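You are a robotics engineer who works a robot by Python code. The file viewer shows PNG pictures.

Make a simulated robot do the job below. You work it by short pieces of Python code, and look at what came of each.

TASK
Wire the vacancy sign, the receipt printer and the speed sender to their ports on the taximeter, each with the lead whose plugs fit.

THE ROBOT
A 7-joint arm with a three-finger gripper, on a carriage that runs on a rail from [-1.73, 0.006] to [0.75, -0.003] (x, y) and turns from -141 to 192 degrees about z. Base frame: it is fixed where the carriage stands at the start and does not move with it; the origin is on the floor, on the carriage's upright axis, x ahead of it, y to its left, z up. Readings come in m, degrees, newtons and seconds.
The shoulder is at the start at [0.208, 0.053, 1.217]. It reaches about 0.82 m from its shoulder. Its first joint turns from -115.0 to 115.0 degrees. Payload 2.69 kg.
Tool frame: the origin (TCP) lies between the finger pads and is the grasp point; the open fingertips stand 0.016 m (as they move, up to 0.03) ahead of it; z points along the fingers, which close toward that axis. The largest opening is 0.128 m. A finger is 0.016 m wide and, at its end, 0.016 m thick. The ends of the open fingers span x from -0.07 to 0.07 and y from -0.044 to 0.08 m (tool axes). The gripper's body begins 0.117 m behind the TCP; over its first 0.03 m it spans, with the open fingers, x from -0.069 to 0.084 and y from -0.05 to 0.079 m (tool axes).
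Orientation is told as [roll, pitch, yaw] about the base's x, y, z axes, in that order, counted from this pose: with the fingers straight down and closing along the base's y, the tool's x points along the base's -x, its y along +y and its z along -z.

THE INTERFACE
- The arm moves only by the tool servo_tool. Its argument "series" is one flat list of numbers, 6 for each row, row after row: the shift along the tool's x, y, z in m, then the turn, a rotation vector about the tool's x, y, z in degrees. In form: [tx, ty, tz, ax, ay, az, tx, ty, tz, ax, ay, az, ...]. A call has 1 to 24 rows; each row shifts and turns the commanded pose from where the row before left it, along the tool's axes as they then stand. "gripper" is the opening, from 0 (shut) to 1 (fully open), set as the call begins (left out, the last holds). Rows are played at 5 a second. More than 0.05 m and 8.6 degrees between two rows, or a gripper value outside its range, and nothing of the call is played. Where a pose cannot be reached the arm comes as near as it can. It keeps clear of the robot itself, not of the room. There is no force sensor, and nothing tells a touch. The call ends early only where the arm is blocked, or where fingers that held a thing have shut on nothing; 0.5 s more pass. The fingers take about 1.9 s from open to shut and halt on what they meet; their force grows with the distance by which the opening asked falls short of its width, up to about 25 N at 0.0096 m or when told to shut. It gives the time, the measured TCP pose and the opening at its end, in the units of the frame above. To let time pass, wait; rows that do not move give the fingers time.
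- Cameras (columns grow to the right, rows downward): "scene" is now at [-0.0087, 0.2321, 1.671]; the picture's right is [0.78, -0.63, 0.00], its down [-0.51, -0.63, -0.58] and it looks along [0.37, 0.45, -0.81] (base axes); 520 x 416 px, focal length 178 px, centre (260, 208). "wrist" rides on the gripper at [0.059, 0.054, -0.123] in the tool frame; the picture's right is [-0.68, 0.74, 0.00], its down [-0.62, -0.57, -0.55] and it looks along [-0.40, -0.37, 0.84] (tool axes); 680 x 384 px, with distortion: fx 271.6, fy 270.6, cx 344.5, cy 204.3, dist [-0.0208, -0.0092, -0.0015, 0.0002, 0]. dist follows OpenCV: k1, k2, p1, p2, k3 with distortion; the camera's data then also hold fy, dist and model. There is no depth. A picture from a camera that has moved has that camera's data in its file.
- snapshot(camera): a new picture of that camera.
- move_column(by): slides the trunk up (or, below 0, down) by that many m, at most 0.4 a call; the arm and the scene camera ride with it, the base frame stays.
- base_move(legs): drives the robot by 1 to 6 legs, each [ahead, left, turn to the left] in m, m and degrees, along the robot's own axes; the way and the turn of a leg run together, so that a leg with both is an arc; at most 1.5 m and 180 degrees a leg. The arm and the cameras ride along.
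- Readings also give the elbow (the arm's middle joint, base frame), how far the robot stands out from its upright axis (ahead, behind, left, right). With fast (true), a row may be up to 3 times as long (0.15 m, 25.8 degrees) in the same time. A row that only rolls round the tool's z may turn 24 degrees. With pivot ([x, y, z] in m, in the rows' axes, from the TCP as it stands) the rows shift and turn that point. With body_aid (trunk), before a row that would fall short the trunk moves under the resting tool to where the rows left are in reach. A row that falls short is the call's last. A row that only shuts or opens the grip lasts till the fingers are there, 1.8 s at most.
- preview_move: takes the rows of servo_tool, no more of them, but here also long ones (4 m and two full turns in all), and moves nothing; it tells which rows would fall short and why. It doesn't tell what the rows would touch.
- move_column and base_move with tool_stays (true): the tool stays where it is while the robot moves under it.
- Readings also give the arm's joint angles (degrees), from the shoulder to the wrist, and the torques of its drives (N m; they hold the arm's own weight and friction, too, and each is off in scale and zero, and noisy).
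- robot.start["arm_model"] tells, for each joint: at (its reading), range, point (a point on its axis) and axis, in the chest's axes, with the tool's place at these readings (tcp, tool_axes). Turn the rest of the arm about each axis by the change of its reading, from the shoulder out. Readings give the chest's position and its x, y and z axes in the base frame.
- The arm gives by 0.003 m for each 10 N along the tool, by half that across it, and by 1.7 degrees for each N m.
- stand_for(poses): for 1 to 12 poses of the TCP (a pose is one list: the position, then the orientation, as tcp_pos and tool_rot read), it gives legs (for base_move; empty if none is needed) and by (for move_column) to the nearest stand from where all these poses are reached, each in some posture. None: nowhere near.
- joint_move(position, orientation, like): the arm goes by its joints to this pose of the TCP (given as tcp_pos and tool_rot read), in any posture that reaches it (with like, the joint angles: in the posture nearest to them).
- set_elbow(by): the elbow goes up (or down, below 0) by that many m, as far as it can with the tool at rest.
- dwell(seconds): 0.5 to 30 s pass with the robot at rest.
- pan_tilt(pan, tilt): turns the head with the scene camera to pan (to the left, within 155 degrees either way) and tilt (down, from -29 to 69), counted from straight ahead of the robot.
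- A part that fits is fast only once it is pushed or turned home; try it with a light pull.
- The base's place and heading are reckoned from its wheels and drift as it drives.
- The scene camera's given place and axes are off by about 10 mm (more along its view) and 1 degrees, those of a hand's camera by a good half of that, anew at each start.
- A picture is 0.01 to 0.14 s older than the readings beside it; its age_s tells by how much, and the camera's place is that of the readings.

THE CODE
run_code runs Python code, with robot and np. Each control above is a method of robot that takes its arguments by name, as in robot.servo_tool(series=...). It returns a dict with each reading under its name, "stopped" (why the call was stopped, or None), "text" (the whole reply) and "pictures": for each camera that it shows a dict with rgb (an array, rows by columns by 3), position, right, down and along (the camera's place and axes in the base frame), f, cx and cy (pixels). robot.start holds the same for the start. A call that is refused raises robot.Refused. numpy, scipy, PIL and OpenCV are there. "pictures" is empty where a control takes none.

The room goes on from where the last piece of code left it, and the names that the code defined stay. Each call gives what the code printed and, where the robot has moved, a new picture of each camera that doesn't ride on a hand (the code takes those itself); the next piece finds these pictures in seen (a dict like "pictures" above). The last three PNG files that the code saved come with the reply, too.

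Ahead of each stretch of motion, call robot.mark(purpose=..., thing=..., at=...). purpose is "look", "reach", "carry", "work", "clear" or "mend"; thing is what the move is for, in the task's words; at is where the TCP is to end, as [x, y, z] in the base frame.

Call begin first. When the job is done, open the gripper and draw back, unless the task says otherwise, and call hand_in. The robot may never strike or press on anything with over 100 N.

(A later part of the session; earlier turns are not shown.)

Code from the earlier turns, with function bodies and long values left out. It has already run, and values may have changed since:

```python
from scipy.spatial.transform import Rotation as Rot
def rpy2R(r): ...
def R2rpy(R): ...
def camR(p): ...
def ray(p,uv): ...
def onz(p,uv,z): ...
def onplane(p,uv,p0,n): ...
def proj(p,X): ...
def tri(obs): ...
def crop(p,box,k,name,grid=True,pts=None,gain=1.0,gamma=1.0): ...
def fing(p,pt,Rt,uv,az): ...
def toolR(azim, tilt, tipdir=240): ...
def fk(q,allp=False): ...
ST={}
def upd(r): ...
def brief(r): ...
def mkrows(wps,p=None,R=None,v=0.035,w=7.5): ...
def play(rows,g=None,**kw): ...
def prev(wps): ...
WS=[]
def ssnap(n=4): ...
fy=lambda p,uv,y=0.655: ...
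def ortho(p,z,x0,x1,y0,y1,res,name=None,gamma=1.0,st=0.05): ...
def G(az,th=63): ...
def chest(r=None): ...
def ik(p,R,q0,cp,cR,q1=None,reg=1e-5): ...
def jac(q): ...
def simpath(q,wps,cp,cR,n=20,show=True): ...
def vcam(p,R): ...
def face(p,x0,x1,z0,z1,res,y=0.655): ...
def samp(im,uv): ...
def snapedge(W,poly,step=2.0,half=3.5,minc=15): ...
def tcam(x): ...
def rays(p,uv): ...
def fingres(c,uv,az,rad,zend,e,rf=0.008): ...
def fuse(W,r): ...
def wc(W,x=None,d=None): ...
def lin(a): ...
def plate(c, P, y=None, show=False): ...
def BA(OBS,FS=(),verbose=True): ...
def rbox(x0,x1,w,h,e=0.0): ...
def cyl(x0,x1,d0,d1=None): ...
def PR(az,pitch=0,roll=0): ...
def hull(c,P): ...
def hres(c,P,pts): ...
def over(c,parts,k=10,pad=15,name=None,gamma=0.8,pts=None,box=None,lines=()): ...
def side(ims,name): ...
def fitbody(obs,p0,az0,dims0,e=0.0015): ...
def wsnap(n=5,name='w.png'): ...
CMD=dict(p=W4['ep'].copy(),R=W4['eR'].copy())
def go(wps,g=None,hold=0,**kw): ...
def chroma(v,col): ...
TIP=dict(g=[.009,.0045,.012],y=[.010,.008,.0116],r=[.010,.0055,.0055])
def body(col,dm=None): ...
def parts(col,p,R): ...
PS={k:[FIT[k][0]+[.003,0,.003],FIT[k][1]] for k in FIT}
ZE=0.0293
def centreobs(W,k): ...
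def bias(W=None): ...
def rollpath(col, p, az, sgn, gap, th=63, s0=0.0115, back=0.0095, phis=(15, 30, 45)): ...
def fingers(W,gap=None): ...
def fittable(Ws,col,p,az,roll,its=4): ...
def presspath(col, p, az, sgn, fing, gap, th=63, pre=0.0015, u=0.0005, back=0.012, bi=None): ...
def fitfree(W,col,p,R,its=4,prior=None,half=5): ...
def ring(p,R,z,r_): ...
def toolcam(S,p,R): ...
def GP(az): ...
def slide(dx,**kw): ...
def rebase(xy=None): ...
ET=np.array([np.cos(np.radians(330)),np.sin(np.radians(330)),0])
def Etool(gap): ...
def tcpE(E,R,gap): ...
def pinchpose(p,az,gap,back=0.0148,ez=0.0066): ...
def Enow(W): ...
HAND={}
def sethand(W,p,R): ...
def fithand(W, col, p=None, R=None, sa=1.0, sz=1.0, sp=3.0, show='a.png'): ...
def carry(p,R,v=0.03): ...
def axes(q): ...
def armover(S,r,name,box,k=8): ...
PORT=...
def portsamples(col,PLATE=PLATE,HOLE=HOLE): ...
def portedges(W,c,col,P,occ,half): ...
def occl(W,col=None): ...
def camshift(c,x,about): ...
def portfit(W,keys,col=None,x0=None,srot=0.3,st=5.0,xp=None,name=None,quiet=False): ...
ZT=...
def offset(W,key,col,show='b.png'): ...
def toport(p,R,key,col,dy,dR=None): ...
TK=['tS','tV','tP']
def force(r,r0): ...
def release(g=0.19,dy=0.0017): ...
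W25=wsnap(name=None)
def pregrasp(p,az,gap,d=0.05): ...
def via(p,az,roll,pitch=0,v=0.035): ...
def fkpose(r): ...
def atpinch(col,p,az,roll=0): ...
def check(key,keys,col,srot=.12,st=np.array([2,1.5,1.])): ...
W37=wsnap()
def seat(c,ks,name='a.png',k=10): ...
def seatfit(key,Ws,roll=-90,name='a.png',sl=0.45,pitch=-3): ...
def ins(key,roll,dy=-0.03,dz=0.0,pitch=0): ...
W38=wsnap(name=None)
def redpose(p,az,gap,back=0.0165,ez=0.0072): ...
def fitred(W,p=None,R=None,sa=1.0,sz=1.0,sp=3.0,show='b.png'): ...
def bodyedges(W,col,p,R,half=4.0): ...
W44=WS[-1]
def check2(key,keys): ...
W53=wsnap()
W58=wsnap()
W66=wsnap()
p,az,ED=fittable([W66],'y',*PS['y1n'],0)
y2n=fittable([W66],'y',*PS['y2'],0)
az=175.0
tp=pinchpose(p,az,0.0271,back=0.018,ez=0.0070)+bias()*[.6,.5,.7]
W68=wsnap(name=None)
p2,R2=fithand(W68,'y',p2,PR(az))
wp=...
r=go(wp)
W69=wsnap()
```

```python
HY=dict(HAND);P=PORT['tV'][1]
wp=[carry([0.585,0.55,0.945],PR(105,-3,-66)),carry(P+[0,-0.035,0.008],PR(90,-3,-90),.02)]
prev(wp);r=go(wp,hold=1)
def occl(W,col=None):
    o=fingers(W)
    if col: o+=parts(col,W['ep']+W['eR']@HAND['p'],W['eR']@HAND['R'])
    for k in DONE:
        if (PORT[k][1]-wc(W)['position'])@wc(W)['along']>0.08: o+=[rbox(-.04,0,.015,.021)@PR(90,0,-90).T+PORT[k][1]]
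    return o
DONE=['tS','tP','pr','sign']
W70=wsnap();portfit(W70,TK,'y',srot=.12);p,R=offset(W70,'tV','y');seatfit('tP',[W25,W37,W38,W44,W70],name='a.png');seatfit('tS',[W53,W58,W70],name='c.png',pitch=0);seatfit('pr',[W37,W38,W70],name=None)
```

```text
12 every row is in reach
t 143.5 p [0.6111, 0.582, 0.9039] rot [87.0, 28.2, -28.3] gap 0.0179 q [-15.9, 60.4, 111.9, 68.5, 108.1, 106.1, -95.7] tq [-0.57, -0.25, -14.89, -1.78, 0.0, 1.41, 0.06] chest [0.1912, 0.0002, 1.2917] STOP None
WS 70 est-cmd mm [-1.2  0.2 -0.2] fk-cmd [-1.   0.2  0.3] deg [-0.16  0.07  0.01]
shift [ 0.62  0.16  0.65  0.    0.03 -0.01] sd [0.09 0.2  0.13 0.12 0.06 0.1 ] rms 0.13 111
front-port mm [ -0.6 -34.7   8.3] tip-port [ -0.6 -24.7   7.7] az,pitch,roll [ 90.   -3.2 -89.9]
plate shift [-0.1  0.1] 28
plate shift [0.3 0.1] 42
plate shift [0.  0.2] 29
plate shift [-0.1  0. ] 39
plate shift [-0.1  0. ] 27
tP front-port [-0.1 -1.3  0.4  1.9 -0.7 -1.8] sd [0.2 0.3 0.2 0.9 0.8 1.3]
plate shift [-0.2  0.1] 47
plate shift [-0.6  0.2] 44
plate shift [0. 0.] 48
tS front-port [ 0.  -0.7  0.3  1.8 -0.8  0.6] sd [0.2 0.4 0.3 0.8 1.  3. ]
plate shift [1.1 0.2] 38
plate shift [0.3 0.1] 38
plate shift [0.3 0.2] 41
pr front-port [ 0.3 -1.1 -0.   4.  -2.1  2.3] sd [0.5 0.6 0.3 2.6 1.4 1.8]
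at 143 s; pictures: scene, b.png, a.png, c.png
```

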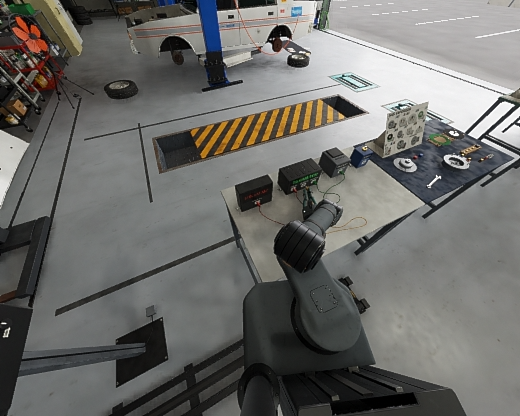

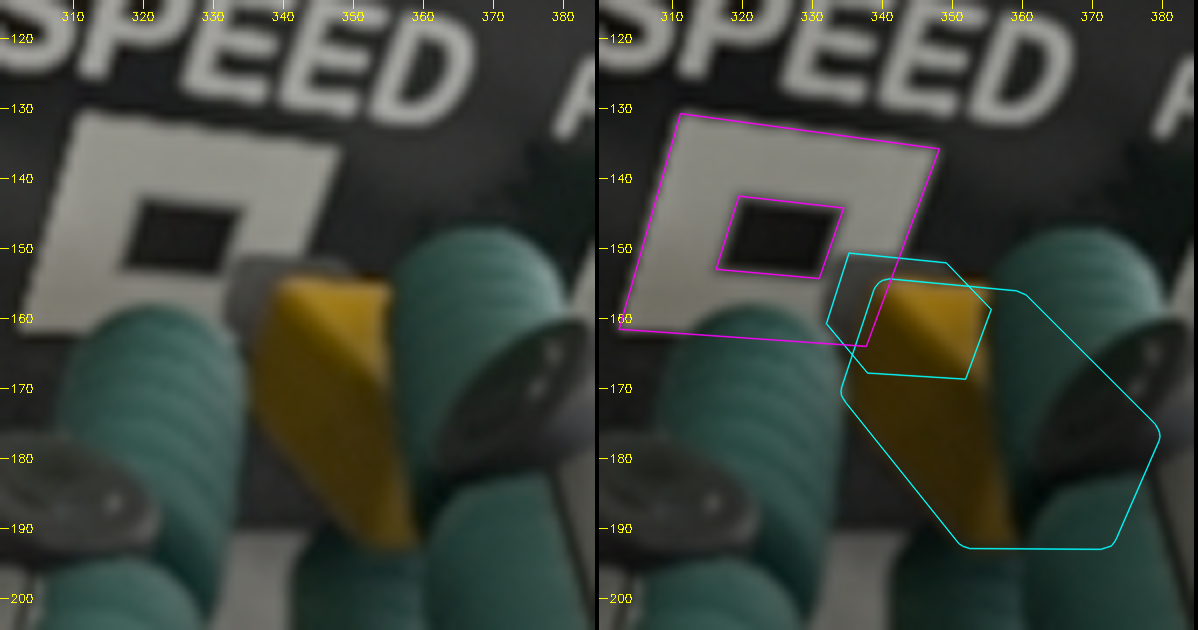

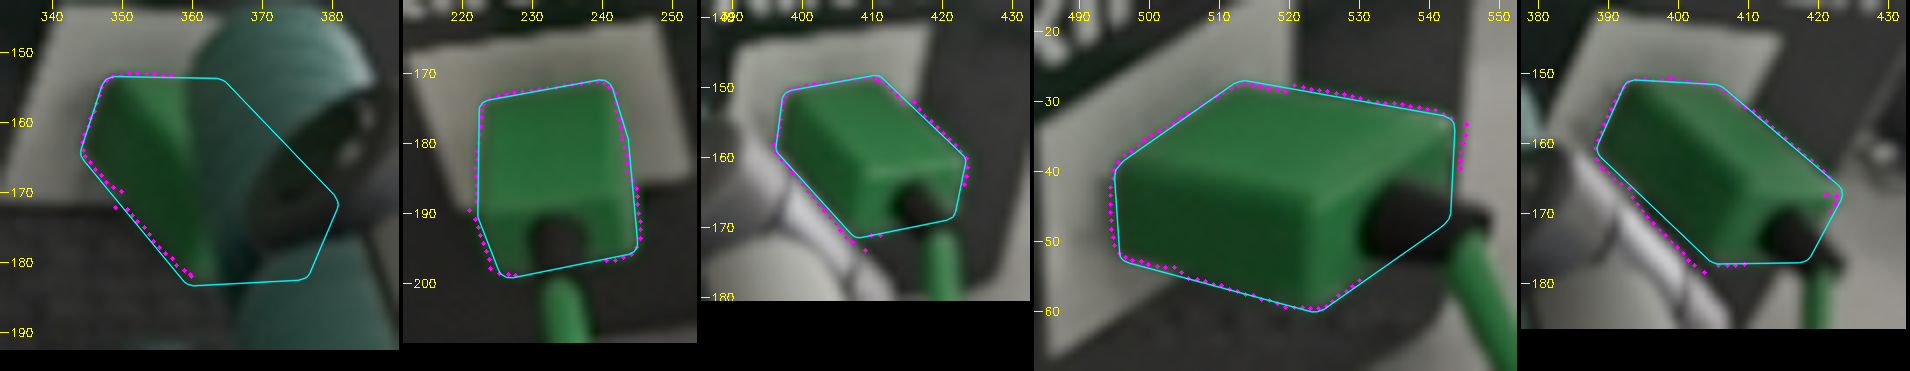

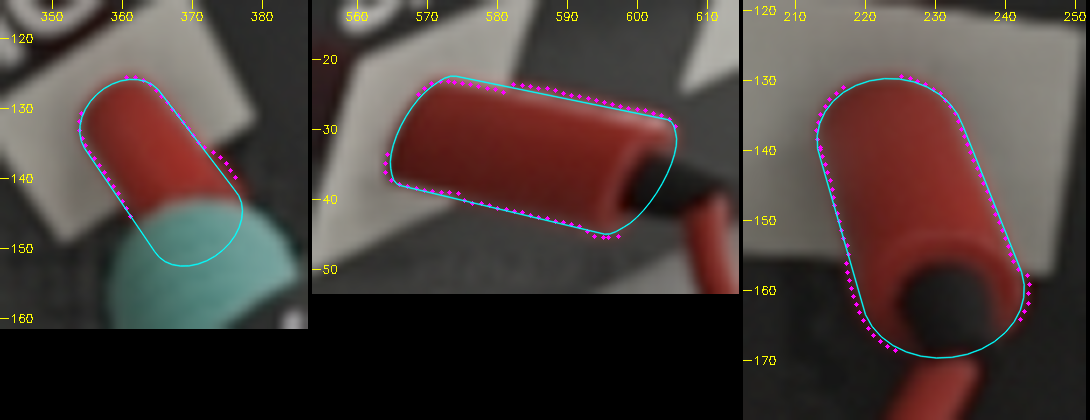

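```python
tp,Rn=toport(p,R,'tV','y',-0.003);tp=tp+[0.0002,0,0]
r=go([(tp+[0,-0.006,0.0003],Rn,.009),(tp,Rn,.004)],hold=1)
p,R=check('tV',TK,'y');rfree=r
```

```text
t 144.5 p [0.6128, 0.604, 0.8965] rot [86.8, 28.3, -28.2] gap 0.0179 q [-14.0, 54.3, 114.3, 62.9, 113.8, 102.4, -91.9] tq [-0.88, -0.59, -15.62, -2.37, 0.21, 1.43, 0.03] chest [0.1909, 0.0001, 1.2917] STOP None
WS 71 est-cmd mm [-0.7  0.5 -0.6] fk-cmd [-0.6  0.4 -0.6] deg [-0.16  0.25  0.17]
shift [ 0.87 -0.45  0.67 -0.01  0.02 -0.  ] sd [0.07 0.16 0.1  0.12 0.06 0.09] rms 0.13 105
front-port mm [  0.8 -13.2   0.1] tip-port [ 0.8 -3.3 -0.4] az,pitch,roll [ 90.2  -3.2 -89.7]
at 145 s; pictures: scene, b.png
```

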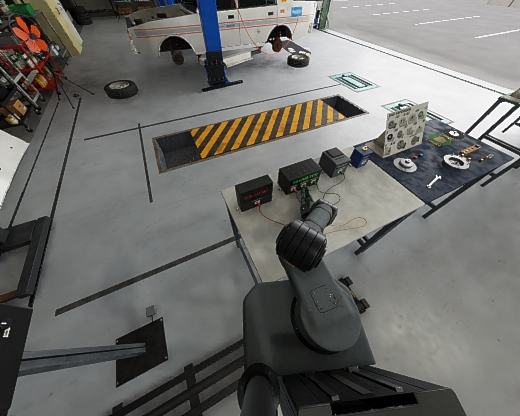

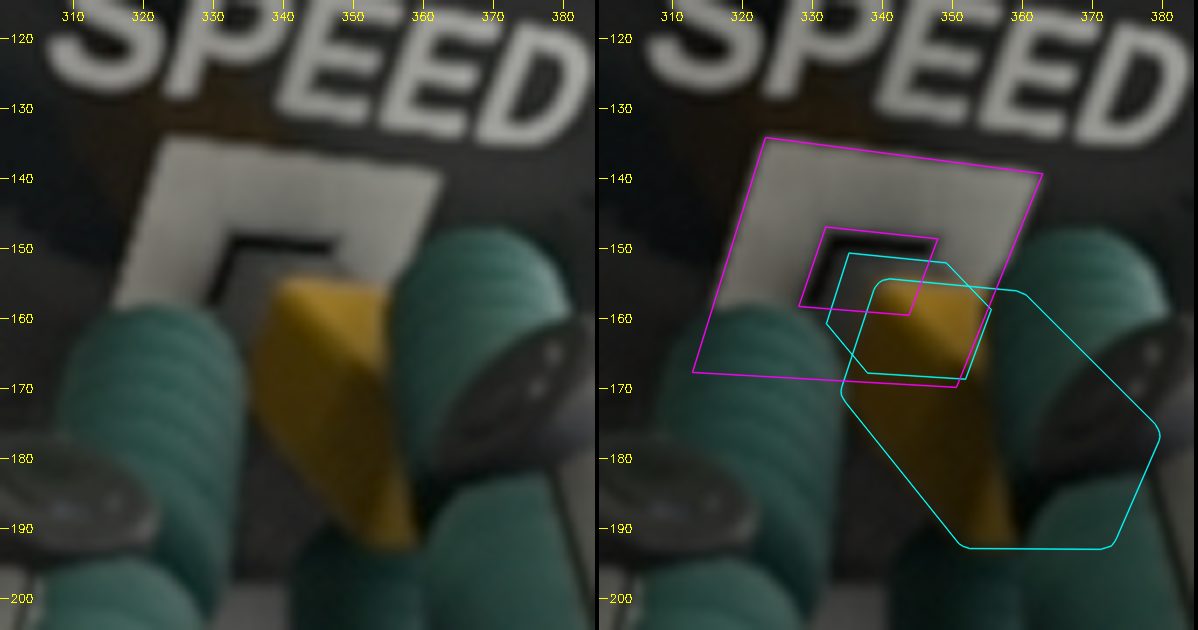

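```python
robot.mark(purpose='work',thing='push the speed lead plug into the SPEED port',at=[float(x) for x in CMD['p']+[0,.013,0]])
r=go([(CMD['p']+[-0.0004,0.0022,0.0005],None,.004)],hold=1)
p,R=check('tV',TK,'y');force(r,rfree);
```

```text
t 145.0 p [0.6129, 0.6053, 0.8972] rot [86.8, 28.3, -28.1] gap 0.0179 q [-14.0, 54.1, 114.3, 62.7, 114.0, 102.3, -91.8] tq [-0.83, -0.39, -15.27, -2.11, 0.15, 1.46, -0.02] chest [0.1909, 0.0001, 1.2917] STOP None
WS 72 est-cmd mm [-0.5 -0.3 -0.8] fk-cmd [-0.2 -0.4 -0.4] deg [-0.11  0.23  0.23]
shift [ 0.9  -0.31  0.81 -0.01  0.03 -0.01] sd [0.07 0.18 0.1  0.12 0.06 0.09] rms 0.25 92
front-port mm [  0.6 -11.6   0.6] tip-port [ 0.5 -1.7  0.1] az,pitch,roll [ 90.2  -3.1 -89.7]
push N [-0.9 -1.3  0.3]
at 145 s; pictures: scene, b.png
```

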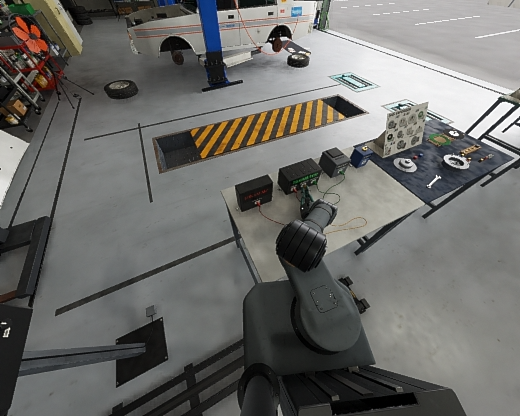

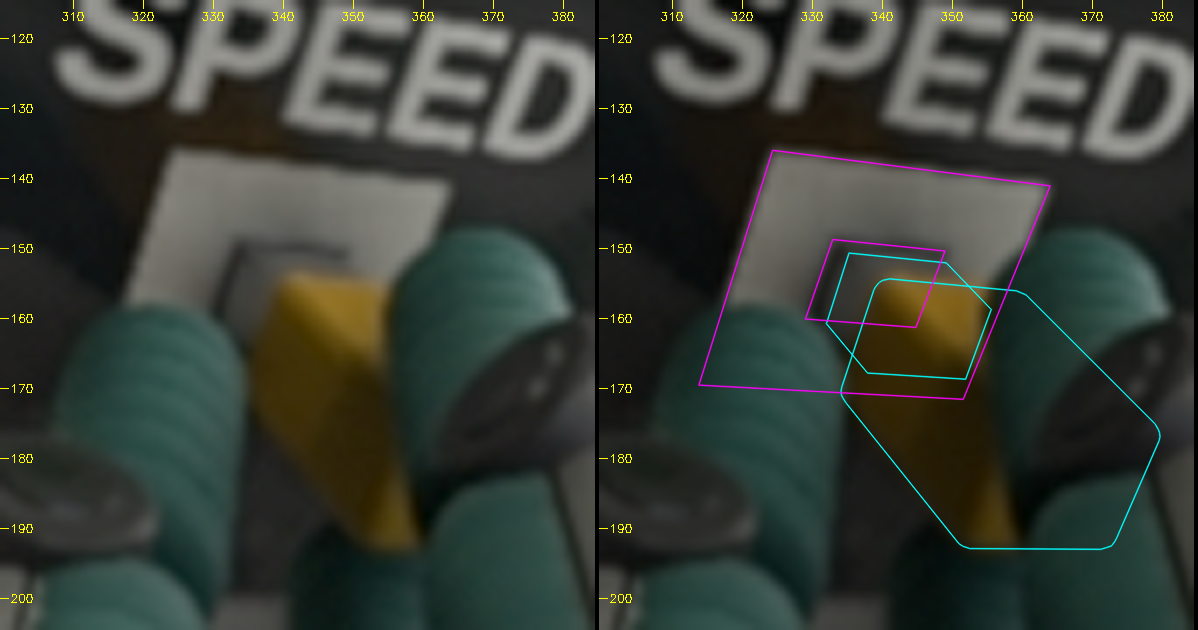

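```python
r=go([(CMD['p']+[-0.0002,0.010,-0.0002],None,.0025)])
p,R=check('tV',TK,'y');force(r,rfree);
```

```text
t 146.3 p [0.613, 0.6114, 0.8976] rot [87.2, 28.5, -28.5] gap 0.0179 q [-13.9, 52.3, 114.9, 61.2, 116.5, 101.4, -90.9] tq [-2.71, -3.12, -17.64, -3.23, -0.55, 0.93, 0.07] chest [0.1917, -0.0037, 1.2914] STOP None
WS 73 est-cmd mm [-0.3 -3.3 -1.4] fk-cmd [-0.5 -2.8 -1.4] deg [ 0.16  0.22 -0.28]
shift [ 0.43 -0.98  1.21 -0.02  0.06  0.  ] sd [0.07 0.18 0.1  0.12 0.06 0.09] rms 0.15 88
front-port mm [ 0.5 -5.5  0.4] tip-port [ 0.6  4.4 -0.1] az,pitch,roll [ 89.7  -2.9 -89.7]
push N [ 1.7  8.5 -1.3]
at 146 s; pictures: scene, b.png
```

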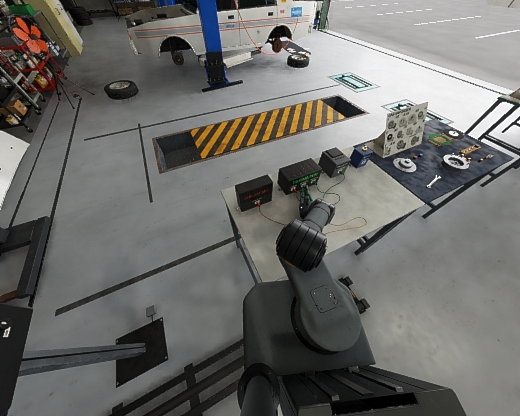

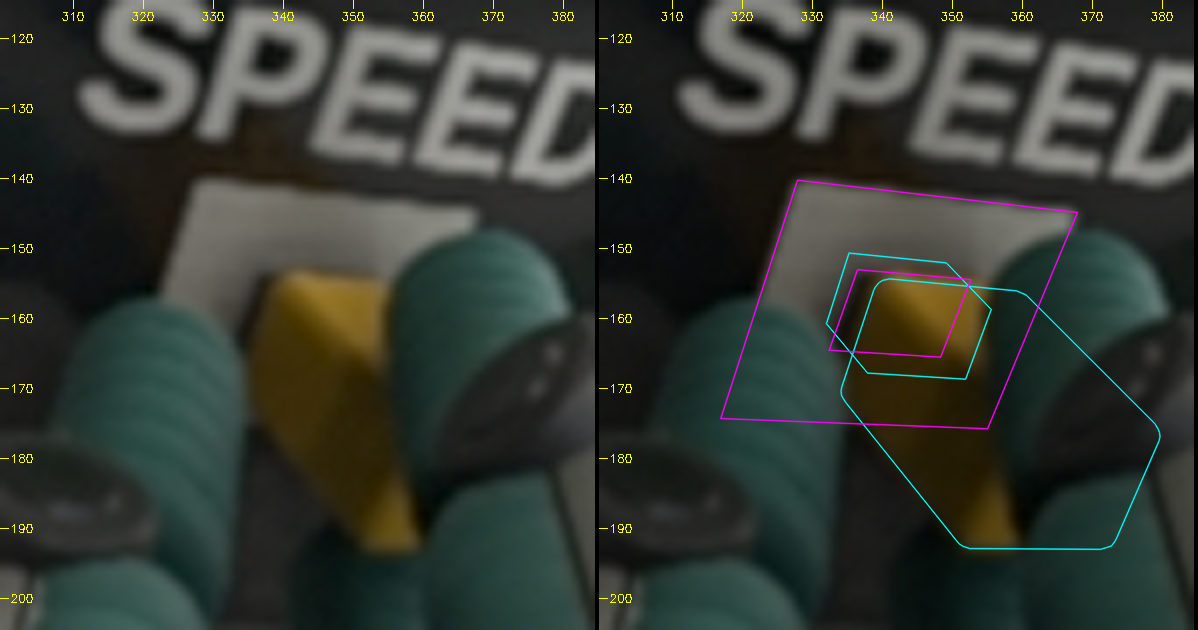

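```python
r=go([(CMD['p']+[0,0.0095,0],None,.0025)])
p,R=check('tV',TK,'y');force(r,rfree);
```

```text
t 147.2 p [0.6132, 0.6148, 0.8959] rot [87.0, 28.5, -29.1] gap 0.0179 q [-14.1, 51.3, 114.9, 60.8, 118.5, 100.6, -90.4] tq [-5.29, -5.21, -19.71, -4.53, -1.3, 0.72, 0.02] chest [0.1905, -0.0035, 1.2916] STOP None
WS 74 est-cmd mm [-0.7 -8.3 -1.8] fk-cmd [-0.9 -7.1 -1.9] deg [ 0.02  0.32 -0.75]
shift [ 0.52 -0.86  1.54 -0.01  0.06  0.  ] sd [0.07 0.18 0.11 0.12 0.06 0.09] rms 0.09 80
front-port mm [ 0.6 -1.   0.2] tip-port [ 0.7  8.9 -0.3] az,pitch,roll [ 89.3  -3.  -89.6]
push N [ 2.7 16.  -1.2]
at 147 s; pictures: scene, b.png
```

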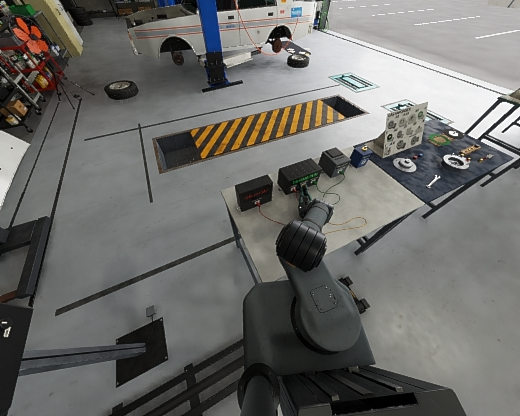

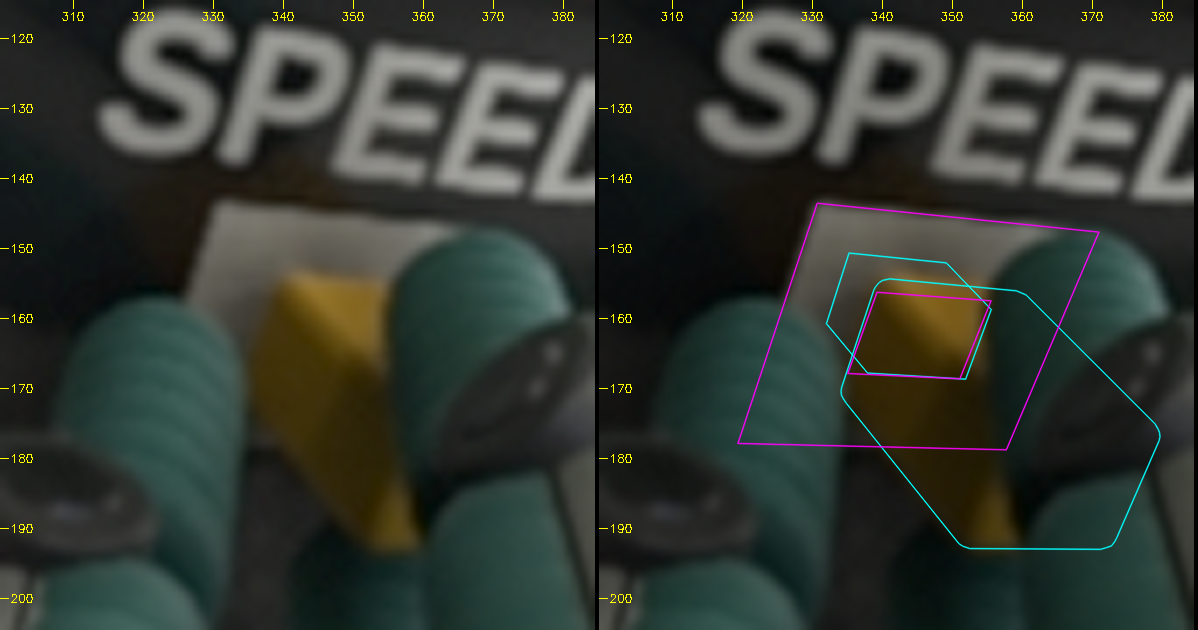

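```python
r=go([(CMD['p']+[0,0.003,0],None,.003)])
p,R=check('tV',TK,'y');force(r,rfree);
```

```text
t 147.7 p [0.6113, 0.6167, 0.8966] rot [87.3, 28.6, -29.2] gap 0.0179 q [-13.9, 50.7, 115.5, 59.9, 119.3, 100.3, -90.1] tq [-5.68, -5.94, -21.12, -5.23, -1.58, 0.61, 0.07] chest [0.1899, -0.004, 1.2917] STOP None
WS 75 est-cmd mm [ -0.9 -10.1  -3. ] fk-cmd [-0.7 -9.3 -3.8] deg [ 0.2   0.32 -1.04]
shift [ 0.66 -1.43  2.06 -0.01  0.03  0.01] sd [0.07 0.17 0.11 0.12 0.06 0.09] rms 0.11 84
front-port mm [ 0.7 -0.5 -0.3] tip-port [ 0.9  9.5 -0.8] az,pitch,roll [ 89.   -2.8 -89.6]
push N [ 4.1 19.9 -1.4]
at 148 s; pictures: scene, b.png
```

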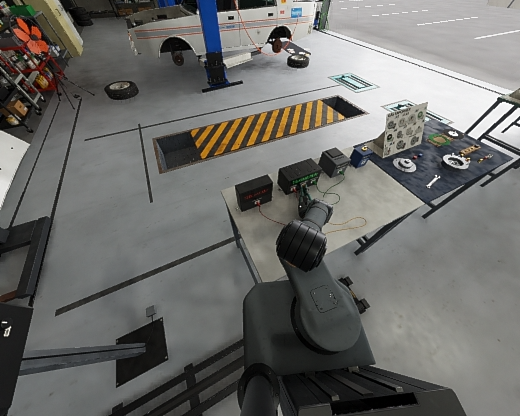

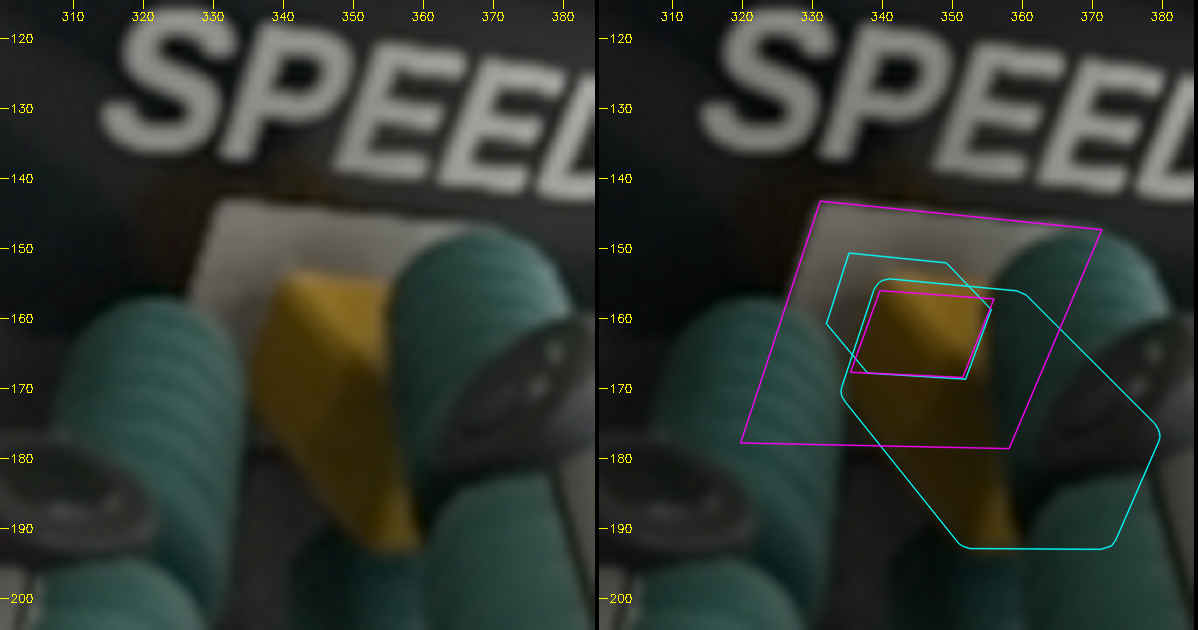

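```python
import inspect
robot.mark(purpose='work',thing='speed sender lead plug in the taximeter SPEED port (light pull)',at=list(CMD['p']+[0,-0.0138,0]))
r=go([(CMD['p']+[0,-0.0138,0],None,.005)])
check('tV',TK,'y');force(r,rfree)
print(DONE)
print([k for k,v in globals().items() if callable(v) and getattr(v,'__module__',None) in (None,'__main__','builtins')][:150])
```

```text
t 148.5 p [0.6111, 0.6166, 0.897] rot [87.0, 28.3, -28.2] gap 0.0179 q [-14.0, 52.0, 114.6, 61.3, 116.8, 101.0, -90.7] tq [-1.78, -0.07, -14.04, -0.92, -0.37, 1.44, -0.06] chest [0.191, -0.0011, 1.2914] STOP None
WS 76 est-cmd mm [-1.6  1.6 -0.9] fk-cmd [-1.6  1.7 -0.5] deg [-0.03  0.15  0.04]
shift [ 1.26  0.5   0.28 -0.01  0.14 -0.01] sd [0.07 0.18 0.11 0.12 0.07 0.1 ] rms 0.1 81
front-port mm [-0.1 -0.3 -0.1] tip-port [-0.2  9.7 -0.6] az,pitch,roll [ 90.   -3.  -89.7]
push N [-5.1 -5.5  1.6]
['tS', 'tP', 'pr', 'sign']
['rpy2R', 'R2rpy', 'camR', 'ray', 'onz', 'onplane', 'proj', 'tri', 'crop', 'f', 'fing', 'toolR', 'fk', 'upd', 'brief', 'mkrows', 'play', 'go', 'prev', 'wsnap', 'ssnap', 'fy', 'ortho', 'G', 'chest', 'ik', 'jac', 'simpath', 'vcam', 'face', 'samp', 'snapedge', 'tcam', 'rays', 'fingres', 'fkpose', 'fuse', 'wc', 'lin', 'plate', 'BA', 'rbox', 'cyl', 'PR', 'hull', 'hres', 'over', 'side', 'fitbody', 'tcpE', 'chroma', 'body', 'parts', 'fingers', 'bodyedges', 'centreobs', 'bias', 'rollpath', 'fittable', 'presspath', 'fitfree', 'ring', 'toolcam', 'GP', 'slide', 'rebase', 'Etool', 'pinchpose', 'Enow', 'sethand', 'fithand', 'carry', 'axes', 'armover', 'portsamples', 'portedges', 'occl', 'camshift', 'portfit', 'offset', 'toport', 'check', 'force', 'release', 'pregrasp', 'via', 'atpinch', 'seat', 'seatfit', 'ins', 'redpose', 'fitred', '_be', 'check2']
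at 149 s; pictures: scene, b.png
```

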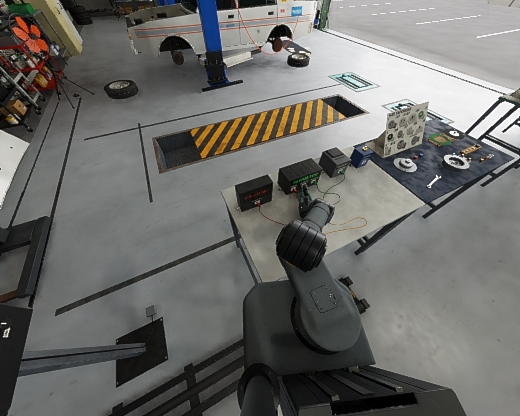

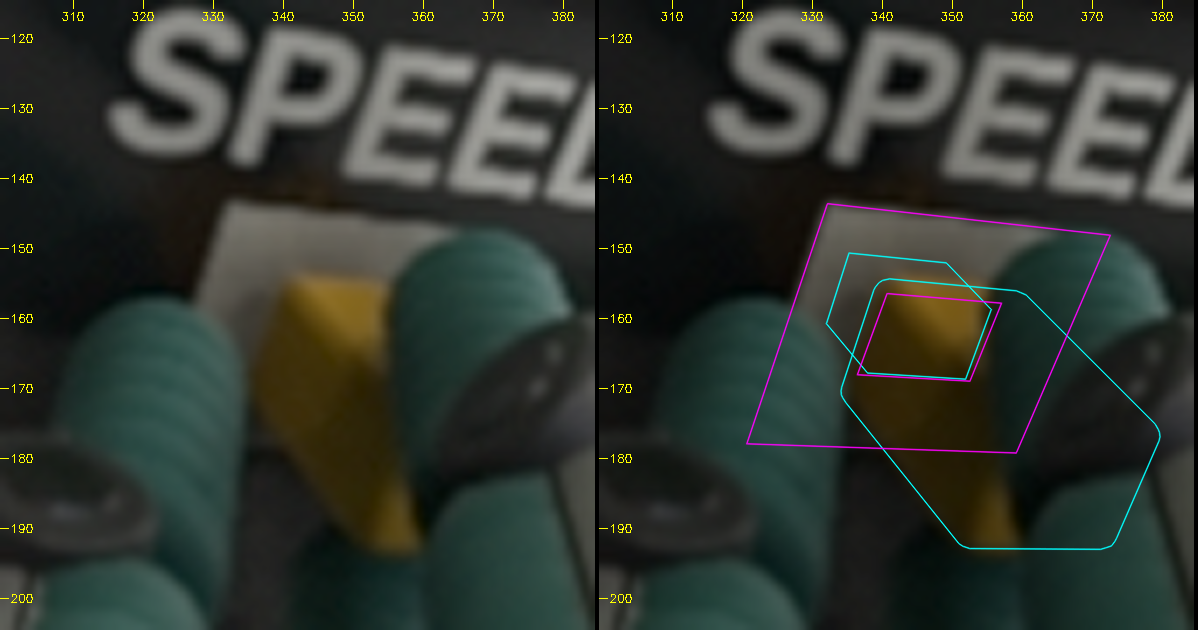

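```python
DONE.append('tV')
print(y2n)
print(release(dy=.0012))
print(CMD)
S=seen['scene']
print(S.keys())
print(proj(S,np.array(y2n[0])))
from PIL import Image
im=Image.fromarray(S['rgb']).crop((220,140,400,280)).resize((1260,980),Image.BICUBIC); im.save('a.png')
Image.fromarray(WS[-1]['rgb']).resize((1360,768),Image.BICUBIC).save('b.png')
```

```text
(array([0.3258, 0.3614, 0.8596]), np.float64(173.94614059615643), [array([[341.6733, 205.2693],
       [341.1104, 204.1908],
       [339.9886, 203.5339],
       [339.266 , 202.5758],
       [338.5433, 201.6178],
       [337.9006, 200.5995],
       [337.2578, 199.5813],
       [336.5352, 198.6233],
       [335.7327, 197.7254],
       [335.0899, 196.7072],
       [334.3673, 195.7492],
       [333.5649, 194.8513],
       [332.9221, 193.8331],
       [332.2793, 192.8148],
       [331.5569, 191.8571],
       [331.0483, 190.8494],
       [330.8743, 189.9449],
       [331.0309, 188.7805],
       [331.3886, 187.635 ],
       [331.4599, 186.4002],
       [331.4357, 185.1355],
       [331.9843, 184.0496],
       [332.4374, 182.934 ],
       [332.7951, 181.7885],
       [333.0573, 180.6132],
       [333.6638, 179.5191],
       [334.7964, 179.1192],
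       [335.8271, 178.8745],
       [337.0183, 178.8078],
       [338.2206, 178.7412],
       [339.4202, 178.7745],
       [340.6225, 178.7079],
       [341.822 , 178.7412],
       [343.0216, 178.7746],
       [344.2239, 178.708 ],
       [345.4206, 178.8413],
       [346.6202, 178.8746],
       [347.8169, 179.0079],
       [348.9977, 179.1399],
       [349.9566, 179.6526],
       [350.8707, 180.3071],
       [351.7449, 181.1353],
       [352.619 , 181.9635],
       [353.4186, 182.8583],
       [354.1436, 183.8197],
       [354.9432, 184.7145],
       [355.6682, 185.6759],
       [356.5424, 186.5041],
       [357.342 , 187.3989],
       [358.1415, 188.2937],
       [358.8666, 189.2551],
       [359.6661, 190.1499],
       [360.5403, 190.9781],
       [361.2653, 191.9395],
       [362.1395, 192.7677],
       [362.939 , 193.6625],
       [363.6564, 194.6031],
       [364.1036, 195.7314],
       [363.6923, 196.8913]])])
[(array([0.613 , 0.6149, 0.8979]), array([[-0.7765,  0.4395,  0.4515],
       [ 0.4173, -0.1782,  0.8911],
       [ 0.4721,  0.8804, -0.045 ]])), (array([0.613 , 0.6149, 0.8979]), array([[-0.7765,  0.4395,  0.4515],
       [ 0.4173, -0.1782,  0.8911],
       [ 0.4721,  0.8804, -0.045 ]])), (array([0.6031, 0.602 , 0.8985]), array([[-0.7765,  0.4395,  0.4515],
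       [ 0.4173, -0.1782,  0.8911],
       [ 0.4721,  0.8804, -0.045 ]]), 0.008), (array([0.5843, 0.5846, 0.9113]), array([[-0.7765,  0.4395,  0.4515],
       [ 0.4173, -0.1782,  0.8911],
       [ 0.4721,  0.8804, -0.045 ]]), 0.015)]
{'p': array([0.613 , 0.6137, 0.8979]), 'R': array([[-0.7765,  0.4395,  0.4515],
       [ 0.4173, -0.1782,  0.8911],
       [ 0.4721,  0.8804, -0.045 ]])}
dict_keys(['position', 'right', 'down', 'along', 'f', 'cx', 'cy', 'age_s', 'rgb'])
[284.6525 247.0825]
at 149 s; pictures: a.png, b.png
```

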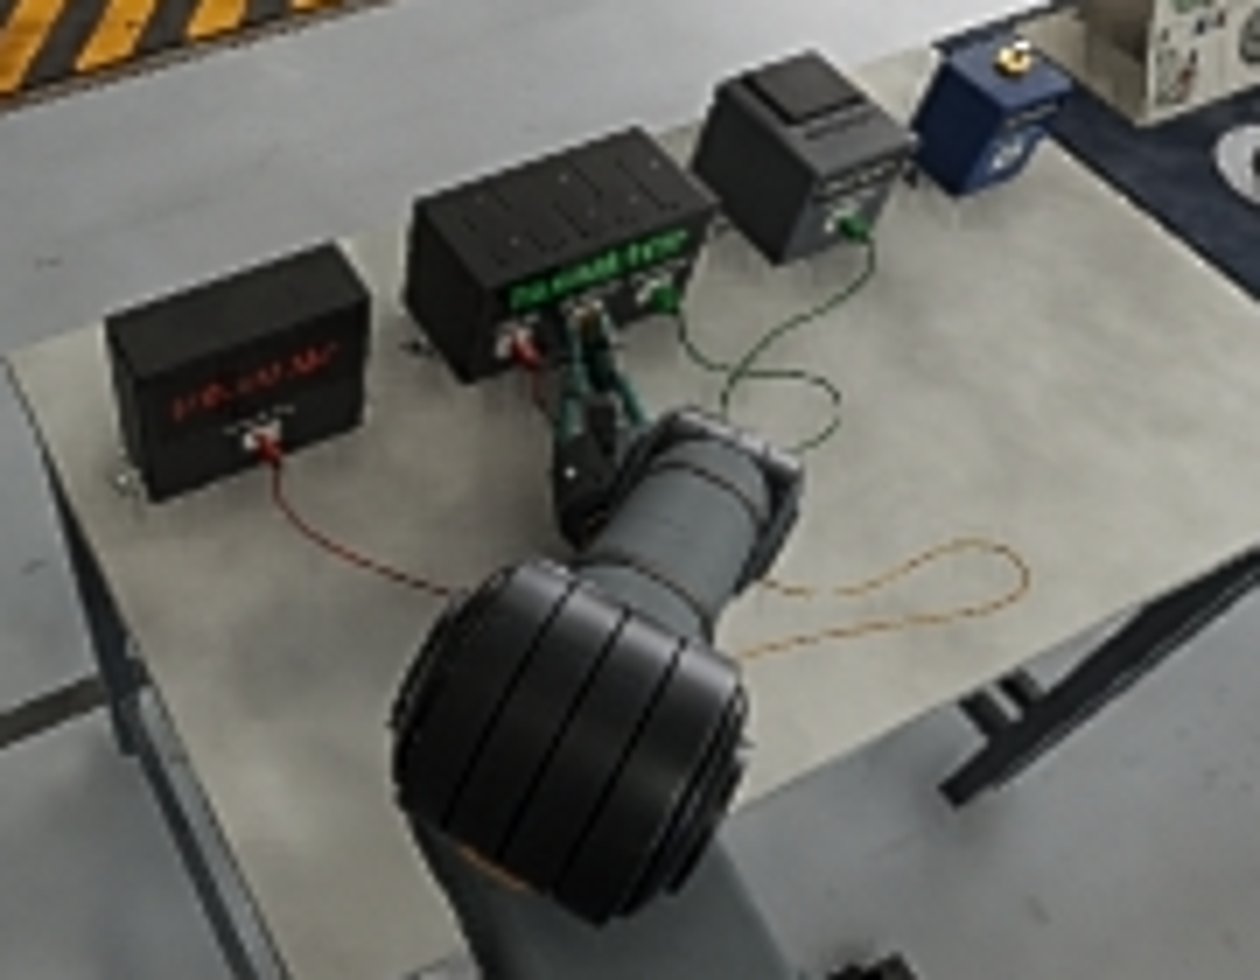

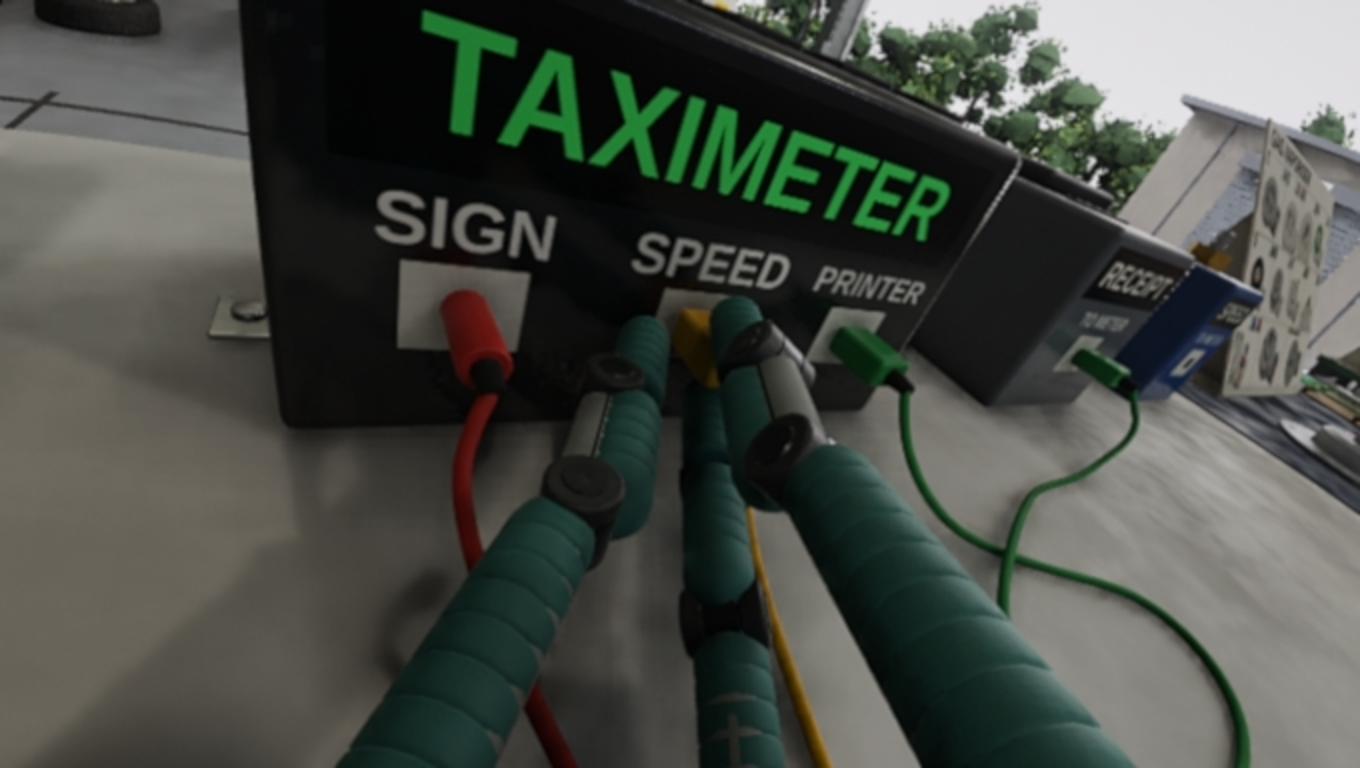

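```python
p0=CMD['p']+[0,.0012,0];R=CMD['R'];top=R@ET;z=R[:,2]
rel=[(p0,R),(p0,R),(p0-z*0.016+top*0.003,R,.008),(p0-z*0.04+top*0.005+[0,0,0.010],R,.015)]
py,azy=y2n[0].copy(),float(y2n[1])
wp=rel+[via([0.585,0.565,0.945],100,-75),via([0.50,0.485,0.955],135,-32),via([0.42,0.40,0.925],160,-8),pregrasp(py,azy,0.027)]
from scipy.spatial import cKDTree
def seg(a,b,n=30): return np.linspace(a,b,n)
redP=np.vstack([seg(PORT['tS'][1],PORT['tS'][1]+[0,-.04,-.002]),seg(PORT['tS'][1]+[0,-.04,-.002],PORT['tS'][1]+[-.005,-.075,-.04])])
def faxes(p,R,gap):
    return [seg(p+R@np.array([np.cos(np.radians(a))*(gap/2+.008),np.sin(np.radians(a))*(gap/2+.008),ZE-.008]),p+R@np.array([np.cos(np.radians(a))*(gap/2+.016),np.sin(np.radians(a))*(gap/2+.016),ZE-.09])) for a in (90,210,330)]
p,Rr=CMD['p'].copy(),CMD['R'].copy()
for row in mkrows(wp,p,Rr)[:10]:
    p=p+Rr@row[:3];Rr=Rr@Rot.from_rotvec(np.radians(row[3:])).as_matrix()
    F=faxes(p,Rr,.027);print(p.round(3),[round(cKDTree(redP).query(f_)[0].min()*1e3-14.4,1) for f_ in F],[(f_[0]*1e3).round() for f_ in F])
print(len(mkrows(wp,CMD['p'],CMD['R'])))
simpath(ST['r']['joint angles'],wp,*chest());prev(wp)
```

```text
[0.613 0.615 0.898] [np.float64(53.2), np.float64(42.4), np.float64(9.4)] [array([632., 630., 916.]), array([632., 628., 879.]), array([603., 644., 896.])]
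[0.613 0.615 0.898] [np.float64(53.2), np.float64(42.4), np.float64(9.4)] [array([632., 630., 916.]), array([632., 628., 879.]), array([603., 644., 896.])]
[0.61  0.611 0.898] [np.float64(51.9), np.float64(41.3), np.float64(8.9)] [array([629., 626., 916.]), array([629., 624., 879.]), array([600., 639., 896.])]
[0.606 0.606 0.898] [np.float64(50.6), np.float64(40.1), np.float64(8.5)] [array([625., 621., 916.]), array([626., 619., 879.]), array([597., 635., 897.])]
[0.603 0.602 0.899] [np.float64(49.2), np.float64(39.0), np.float64(8.1)] [array([622., 617., 916.]), array([622., 615., 879.]), array([594., 631., 897.])]
[0.597 0.592 0.904] [np.float64(49.6), np.float64(38.9), np.float64(10.0)] [array([616., 607., 922.]), array([616., 605., 885.]), array([587., 620., 902.])]
[0.591 0.581 0.91 ] [np.float64(50.2), np.float64(38.9), np.float64(12.5)] [array([610., 597., 927.]), array([610., 595., 890.]), array([581., 610., 908.])]
[0.583 0.568 0.923] [np.float64(57.8), np.float64(39.0), np.float64(24.3)] [array([603., 584., 940.]), array([600., 582., 902.]), array([572., 596., 923.])]
[0.576 0.554 0.937] [np.float64(68.9), np.float64(45.2), np.float64(42.8)] [array([596., 571., 952.]), array([590., 569., 915.]), array([563., 581., 938.])]
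[0.569 0.54  0.951] [np.float64(82.3), np.float64(57.2), np.float64(63.8)] [array([589., 558., 964.]), array([580., 556., 928.]), array([555., 566., 953.])]
27
[0.613 0.615 0.898] [-14.  52. 114.  61. 117. 101. -91.] margin 40
[0.613 0.615 0.898] [-14.  52. 114.  61. 117. 101. -91.] margin 41
[0.603 0.602 0.899] [-16.  56. 114.  65. 113. 104. -94.] margin 41
[0.591 0.581 0.91 ] [-20.  64. 111.  73. 107. 109. -99.] margin 41
[0.569 0.54  0.951] [-16.  72.  97.  93.  86. 107. -90.] margin 45
[0.508 0.461 0.973] [ 14.  46.  79.  97.  44.  81. -25.] margin 44
[0.44  0.39  0.946] [22. 29. 82. 86. 15. 85.  4.] margin 50
[0.406 0.353 0.909] [23. 22. 90. 78.  3. 87. 11.] margin 61
9 every row is in reach
at 149 s; pictures: scene
```

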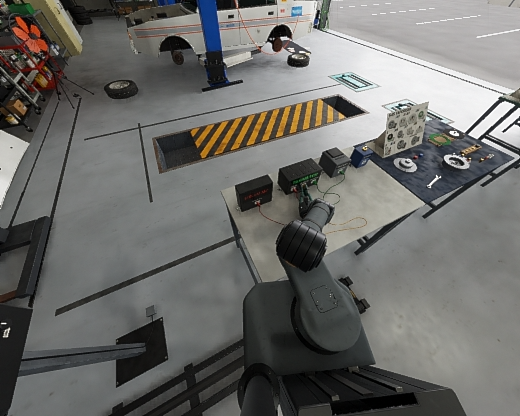

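```python
robot.mark(purpose='clear',thing='speed sender lead plug in the taximeter SPEED port',at=list(wp[4][0]))
r=go(wp[:5],g=0.21)
Wv=wsnap(name='a.png')
if not r['stopped']:
    robot.mark(purpose='reach',thing='free plug of the speed sender lead',at=list(pinchpose(py,azy,0.0271,back=0.018,ez=0.007)))
    r=go(wp[5:])
    W=wsnap()
```

```text
t 151.0 p [0.567, 0.5422, 0.9503] rot [80.3, 43.1, -23.0] gap 0.0271 q [-16.3, 71.9, 97.4, 93.1, 86.7, 107.1, -89.6] tq [-0.48, -0.45, -14.74, -0.01, -0.33, 1.31, 0.06] chest [0.191, 0.0002, 1.2913] STOP None
WS 77 est-cmd mm [-1.5  2.9 -0.6] fk-cmd [-1.7  2.9 -0.5] deg [-0.25  0.2  -0.14]
t 154.8 p [0.407, 0.3563, 0.9084] rot [-44.9, 50.6, -58.1] gap 0.0271 q [22.7, 21.0, 90.4, 77.3, 3.3, 87.9, 10.9] tq [-1.2, 0.68, -15.04, 0.63, 0.32, 1.36, 0.02] chest [0.191, 0.0005, 1.2913] STOP None
WS 78 est-cmd mm [ 0.1  2.3 -1. ] fk-cmd [-0.4  1.9 -0.7] deg [-0.04  0.27  0.2 ]
at 155 s; pictures: scene, a.png, w.png
```

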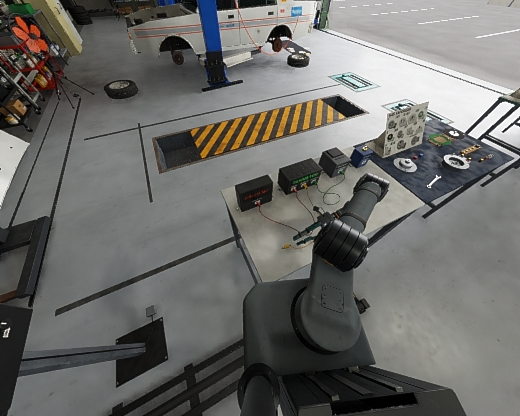

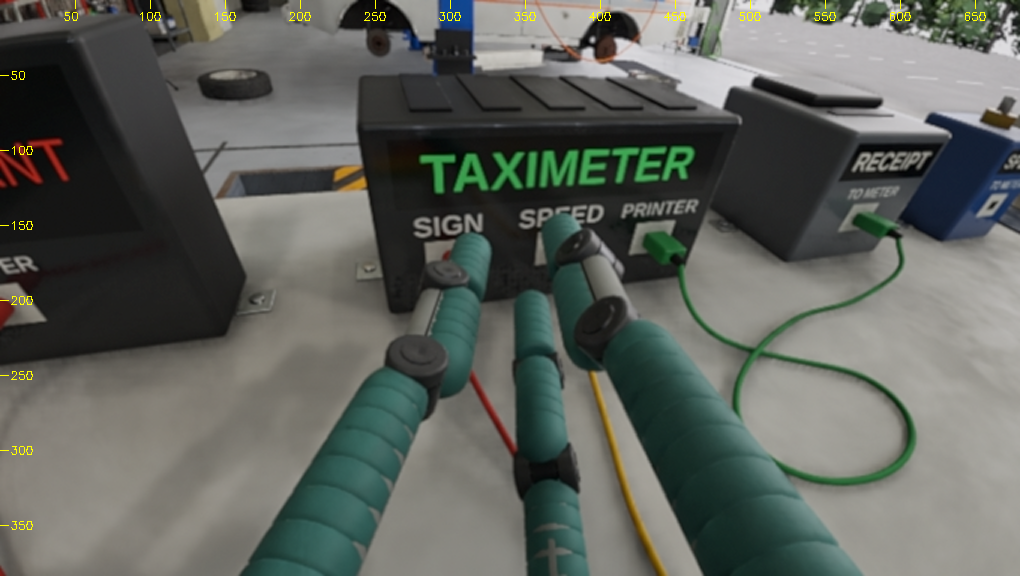

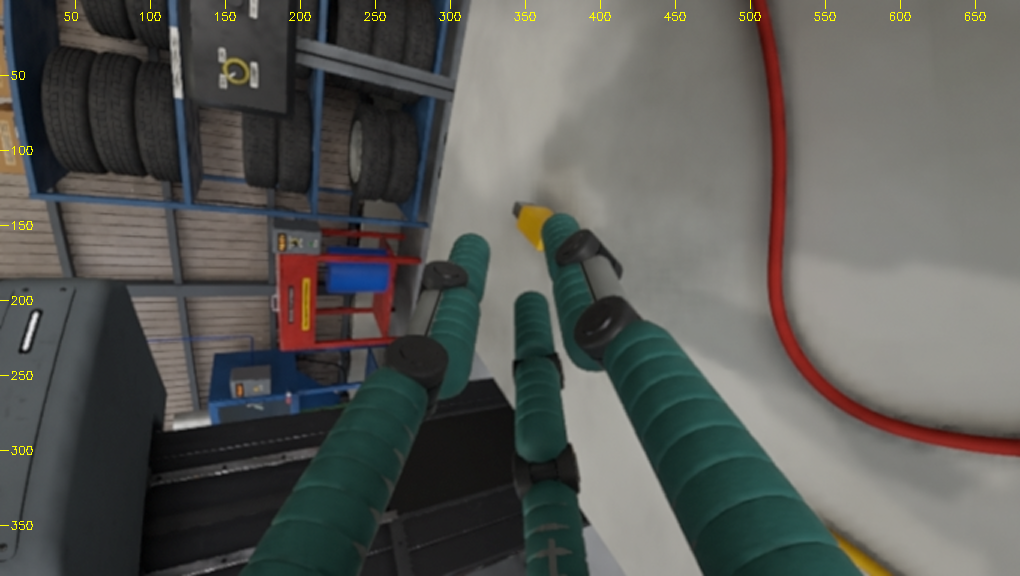

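```python
p,az,ED=fittable([W],'y',py,azy,0)
side([crop(W,(320,110,400,190),7,None,gamma=.7),over(wc(W),parts('y',p,PR(az)),k=7,box=(320,110,400,190),pts=ED[0])],'a.png')
S=seen['scene']
Image.fromarray(S['rgb']).crop((220,140,430,290)).resize((1260,900),Image.BICUBIC).save('b.png')
```

```text
y front [0.3272 0.362  0.8596] az 173.5 rms 0.24 53
at 155 s; pictures: a.png, b.png
```

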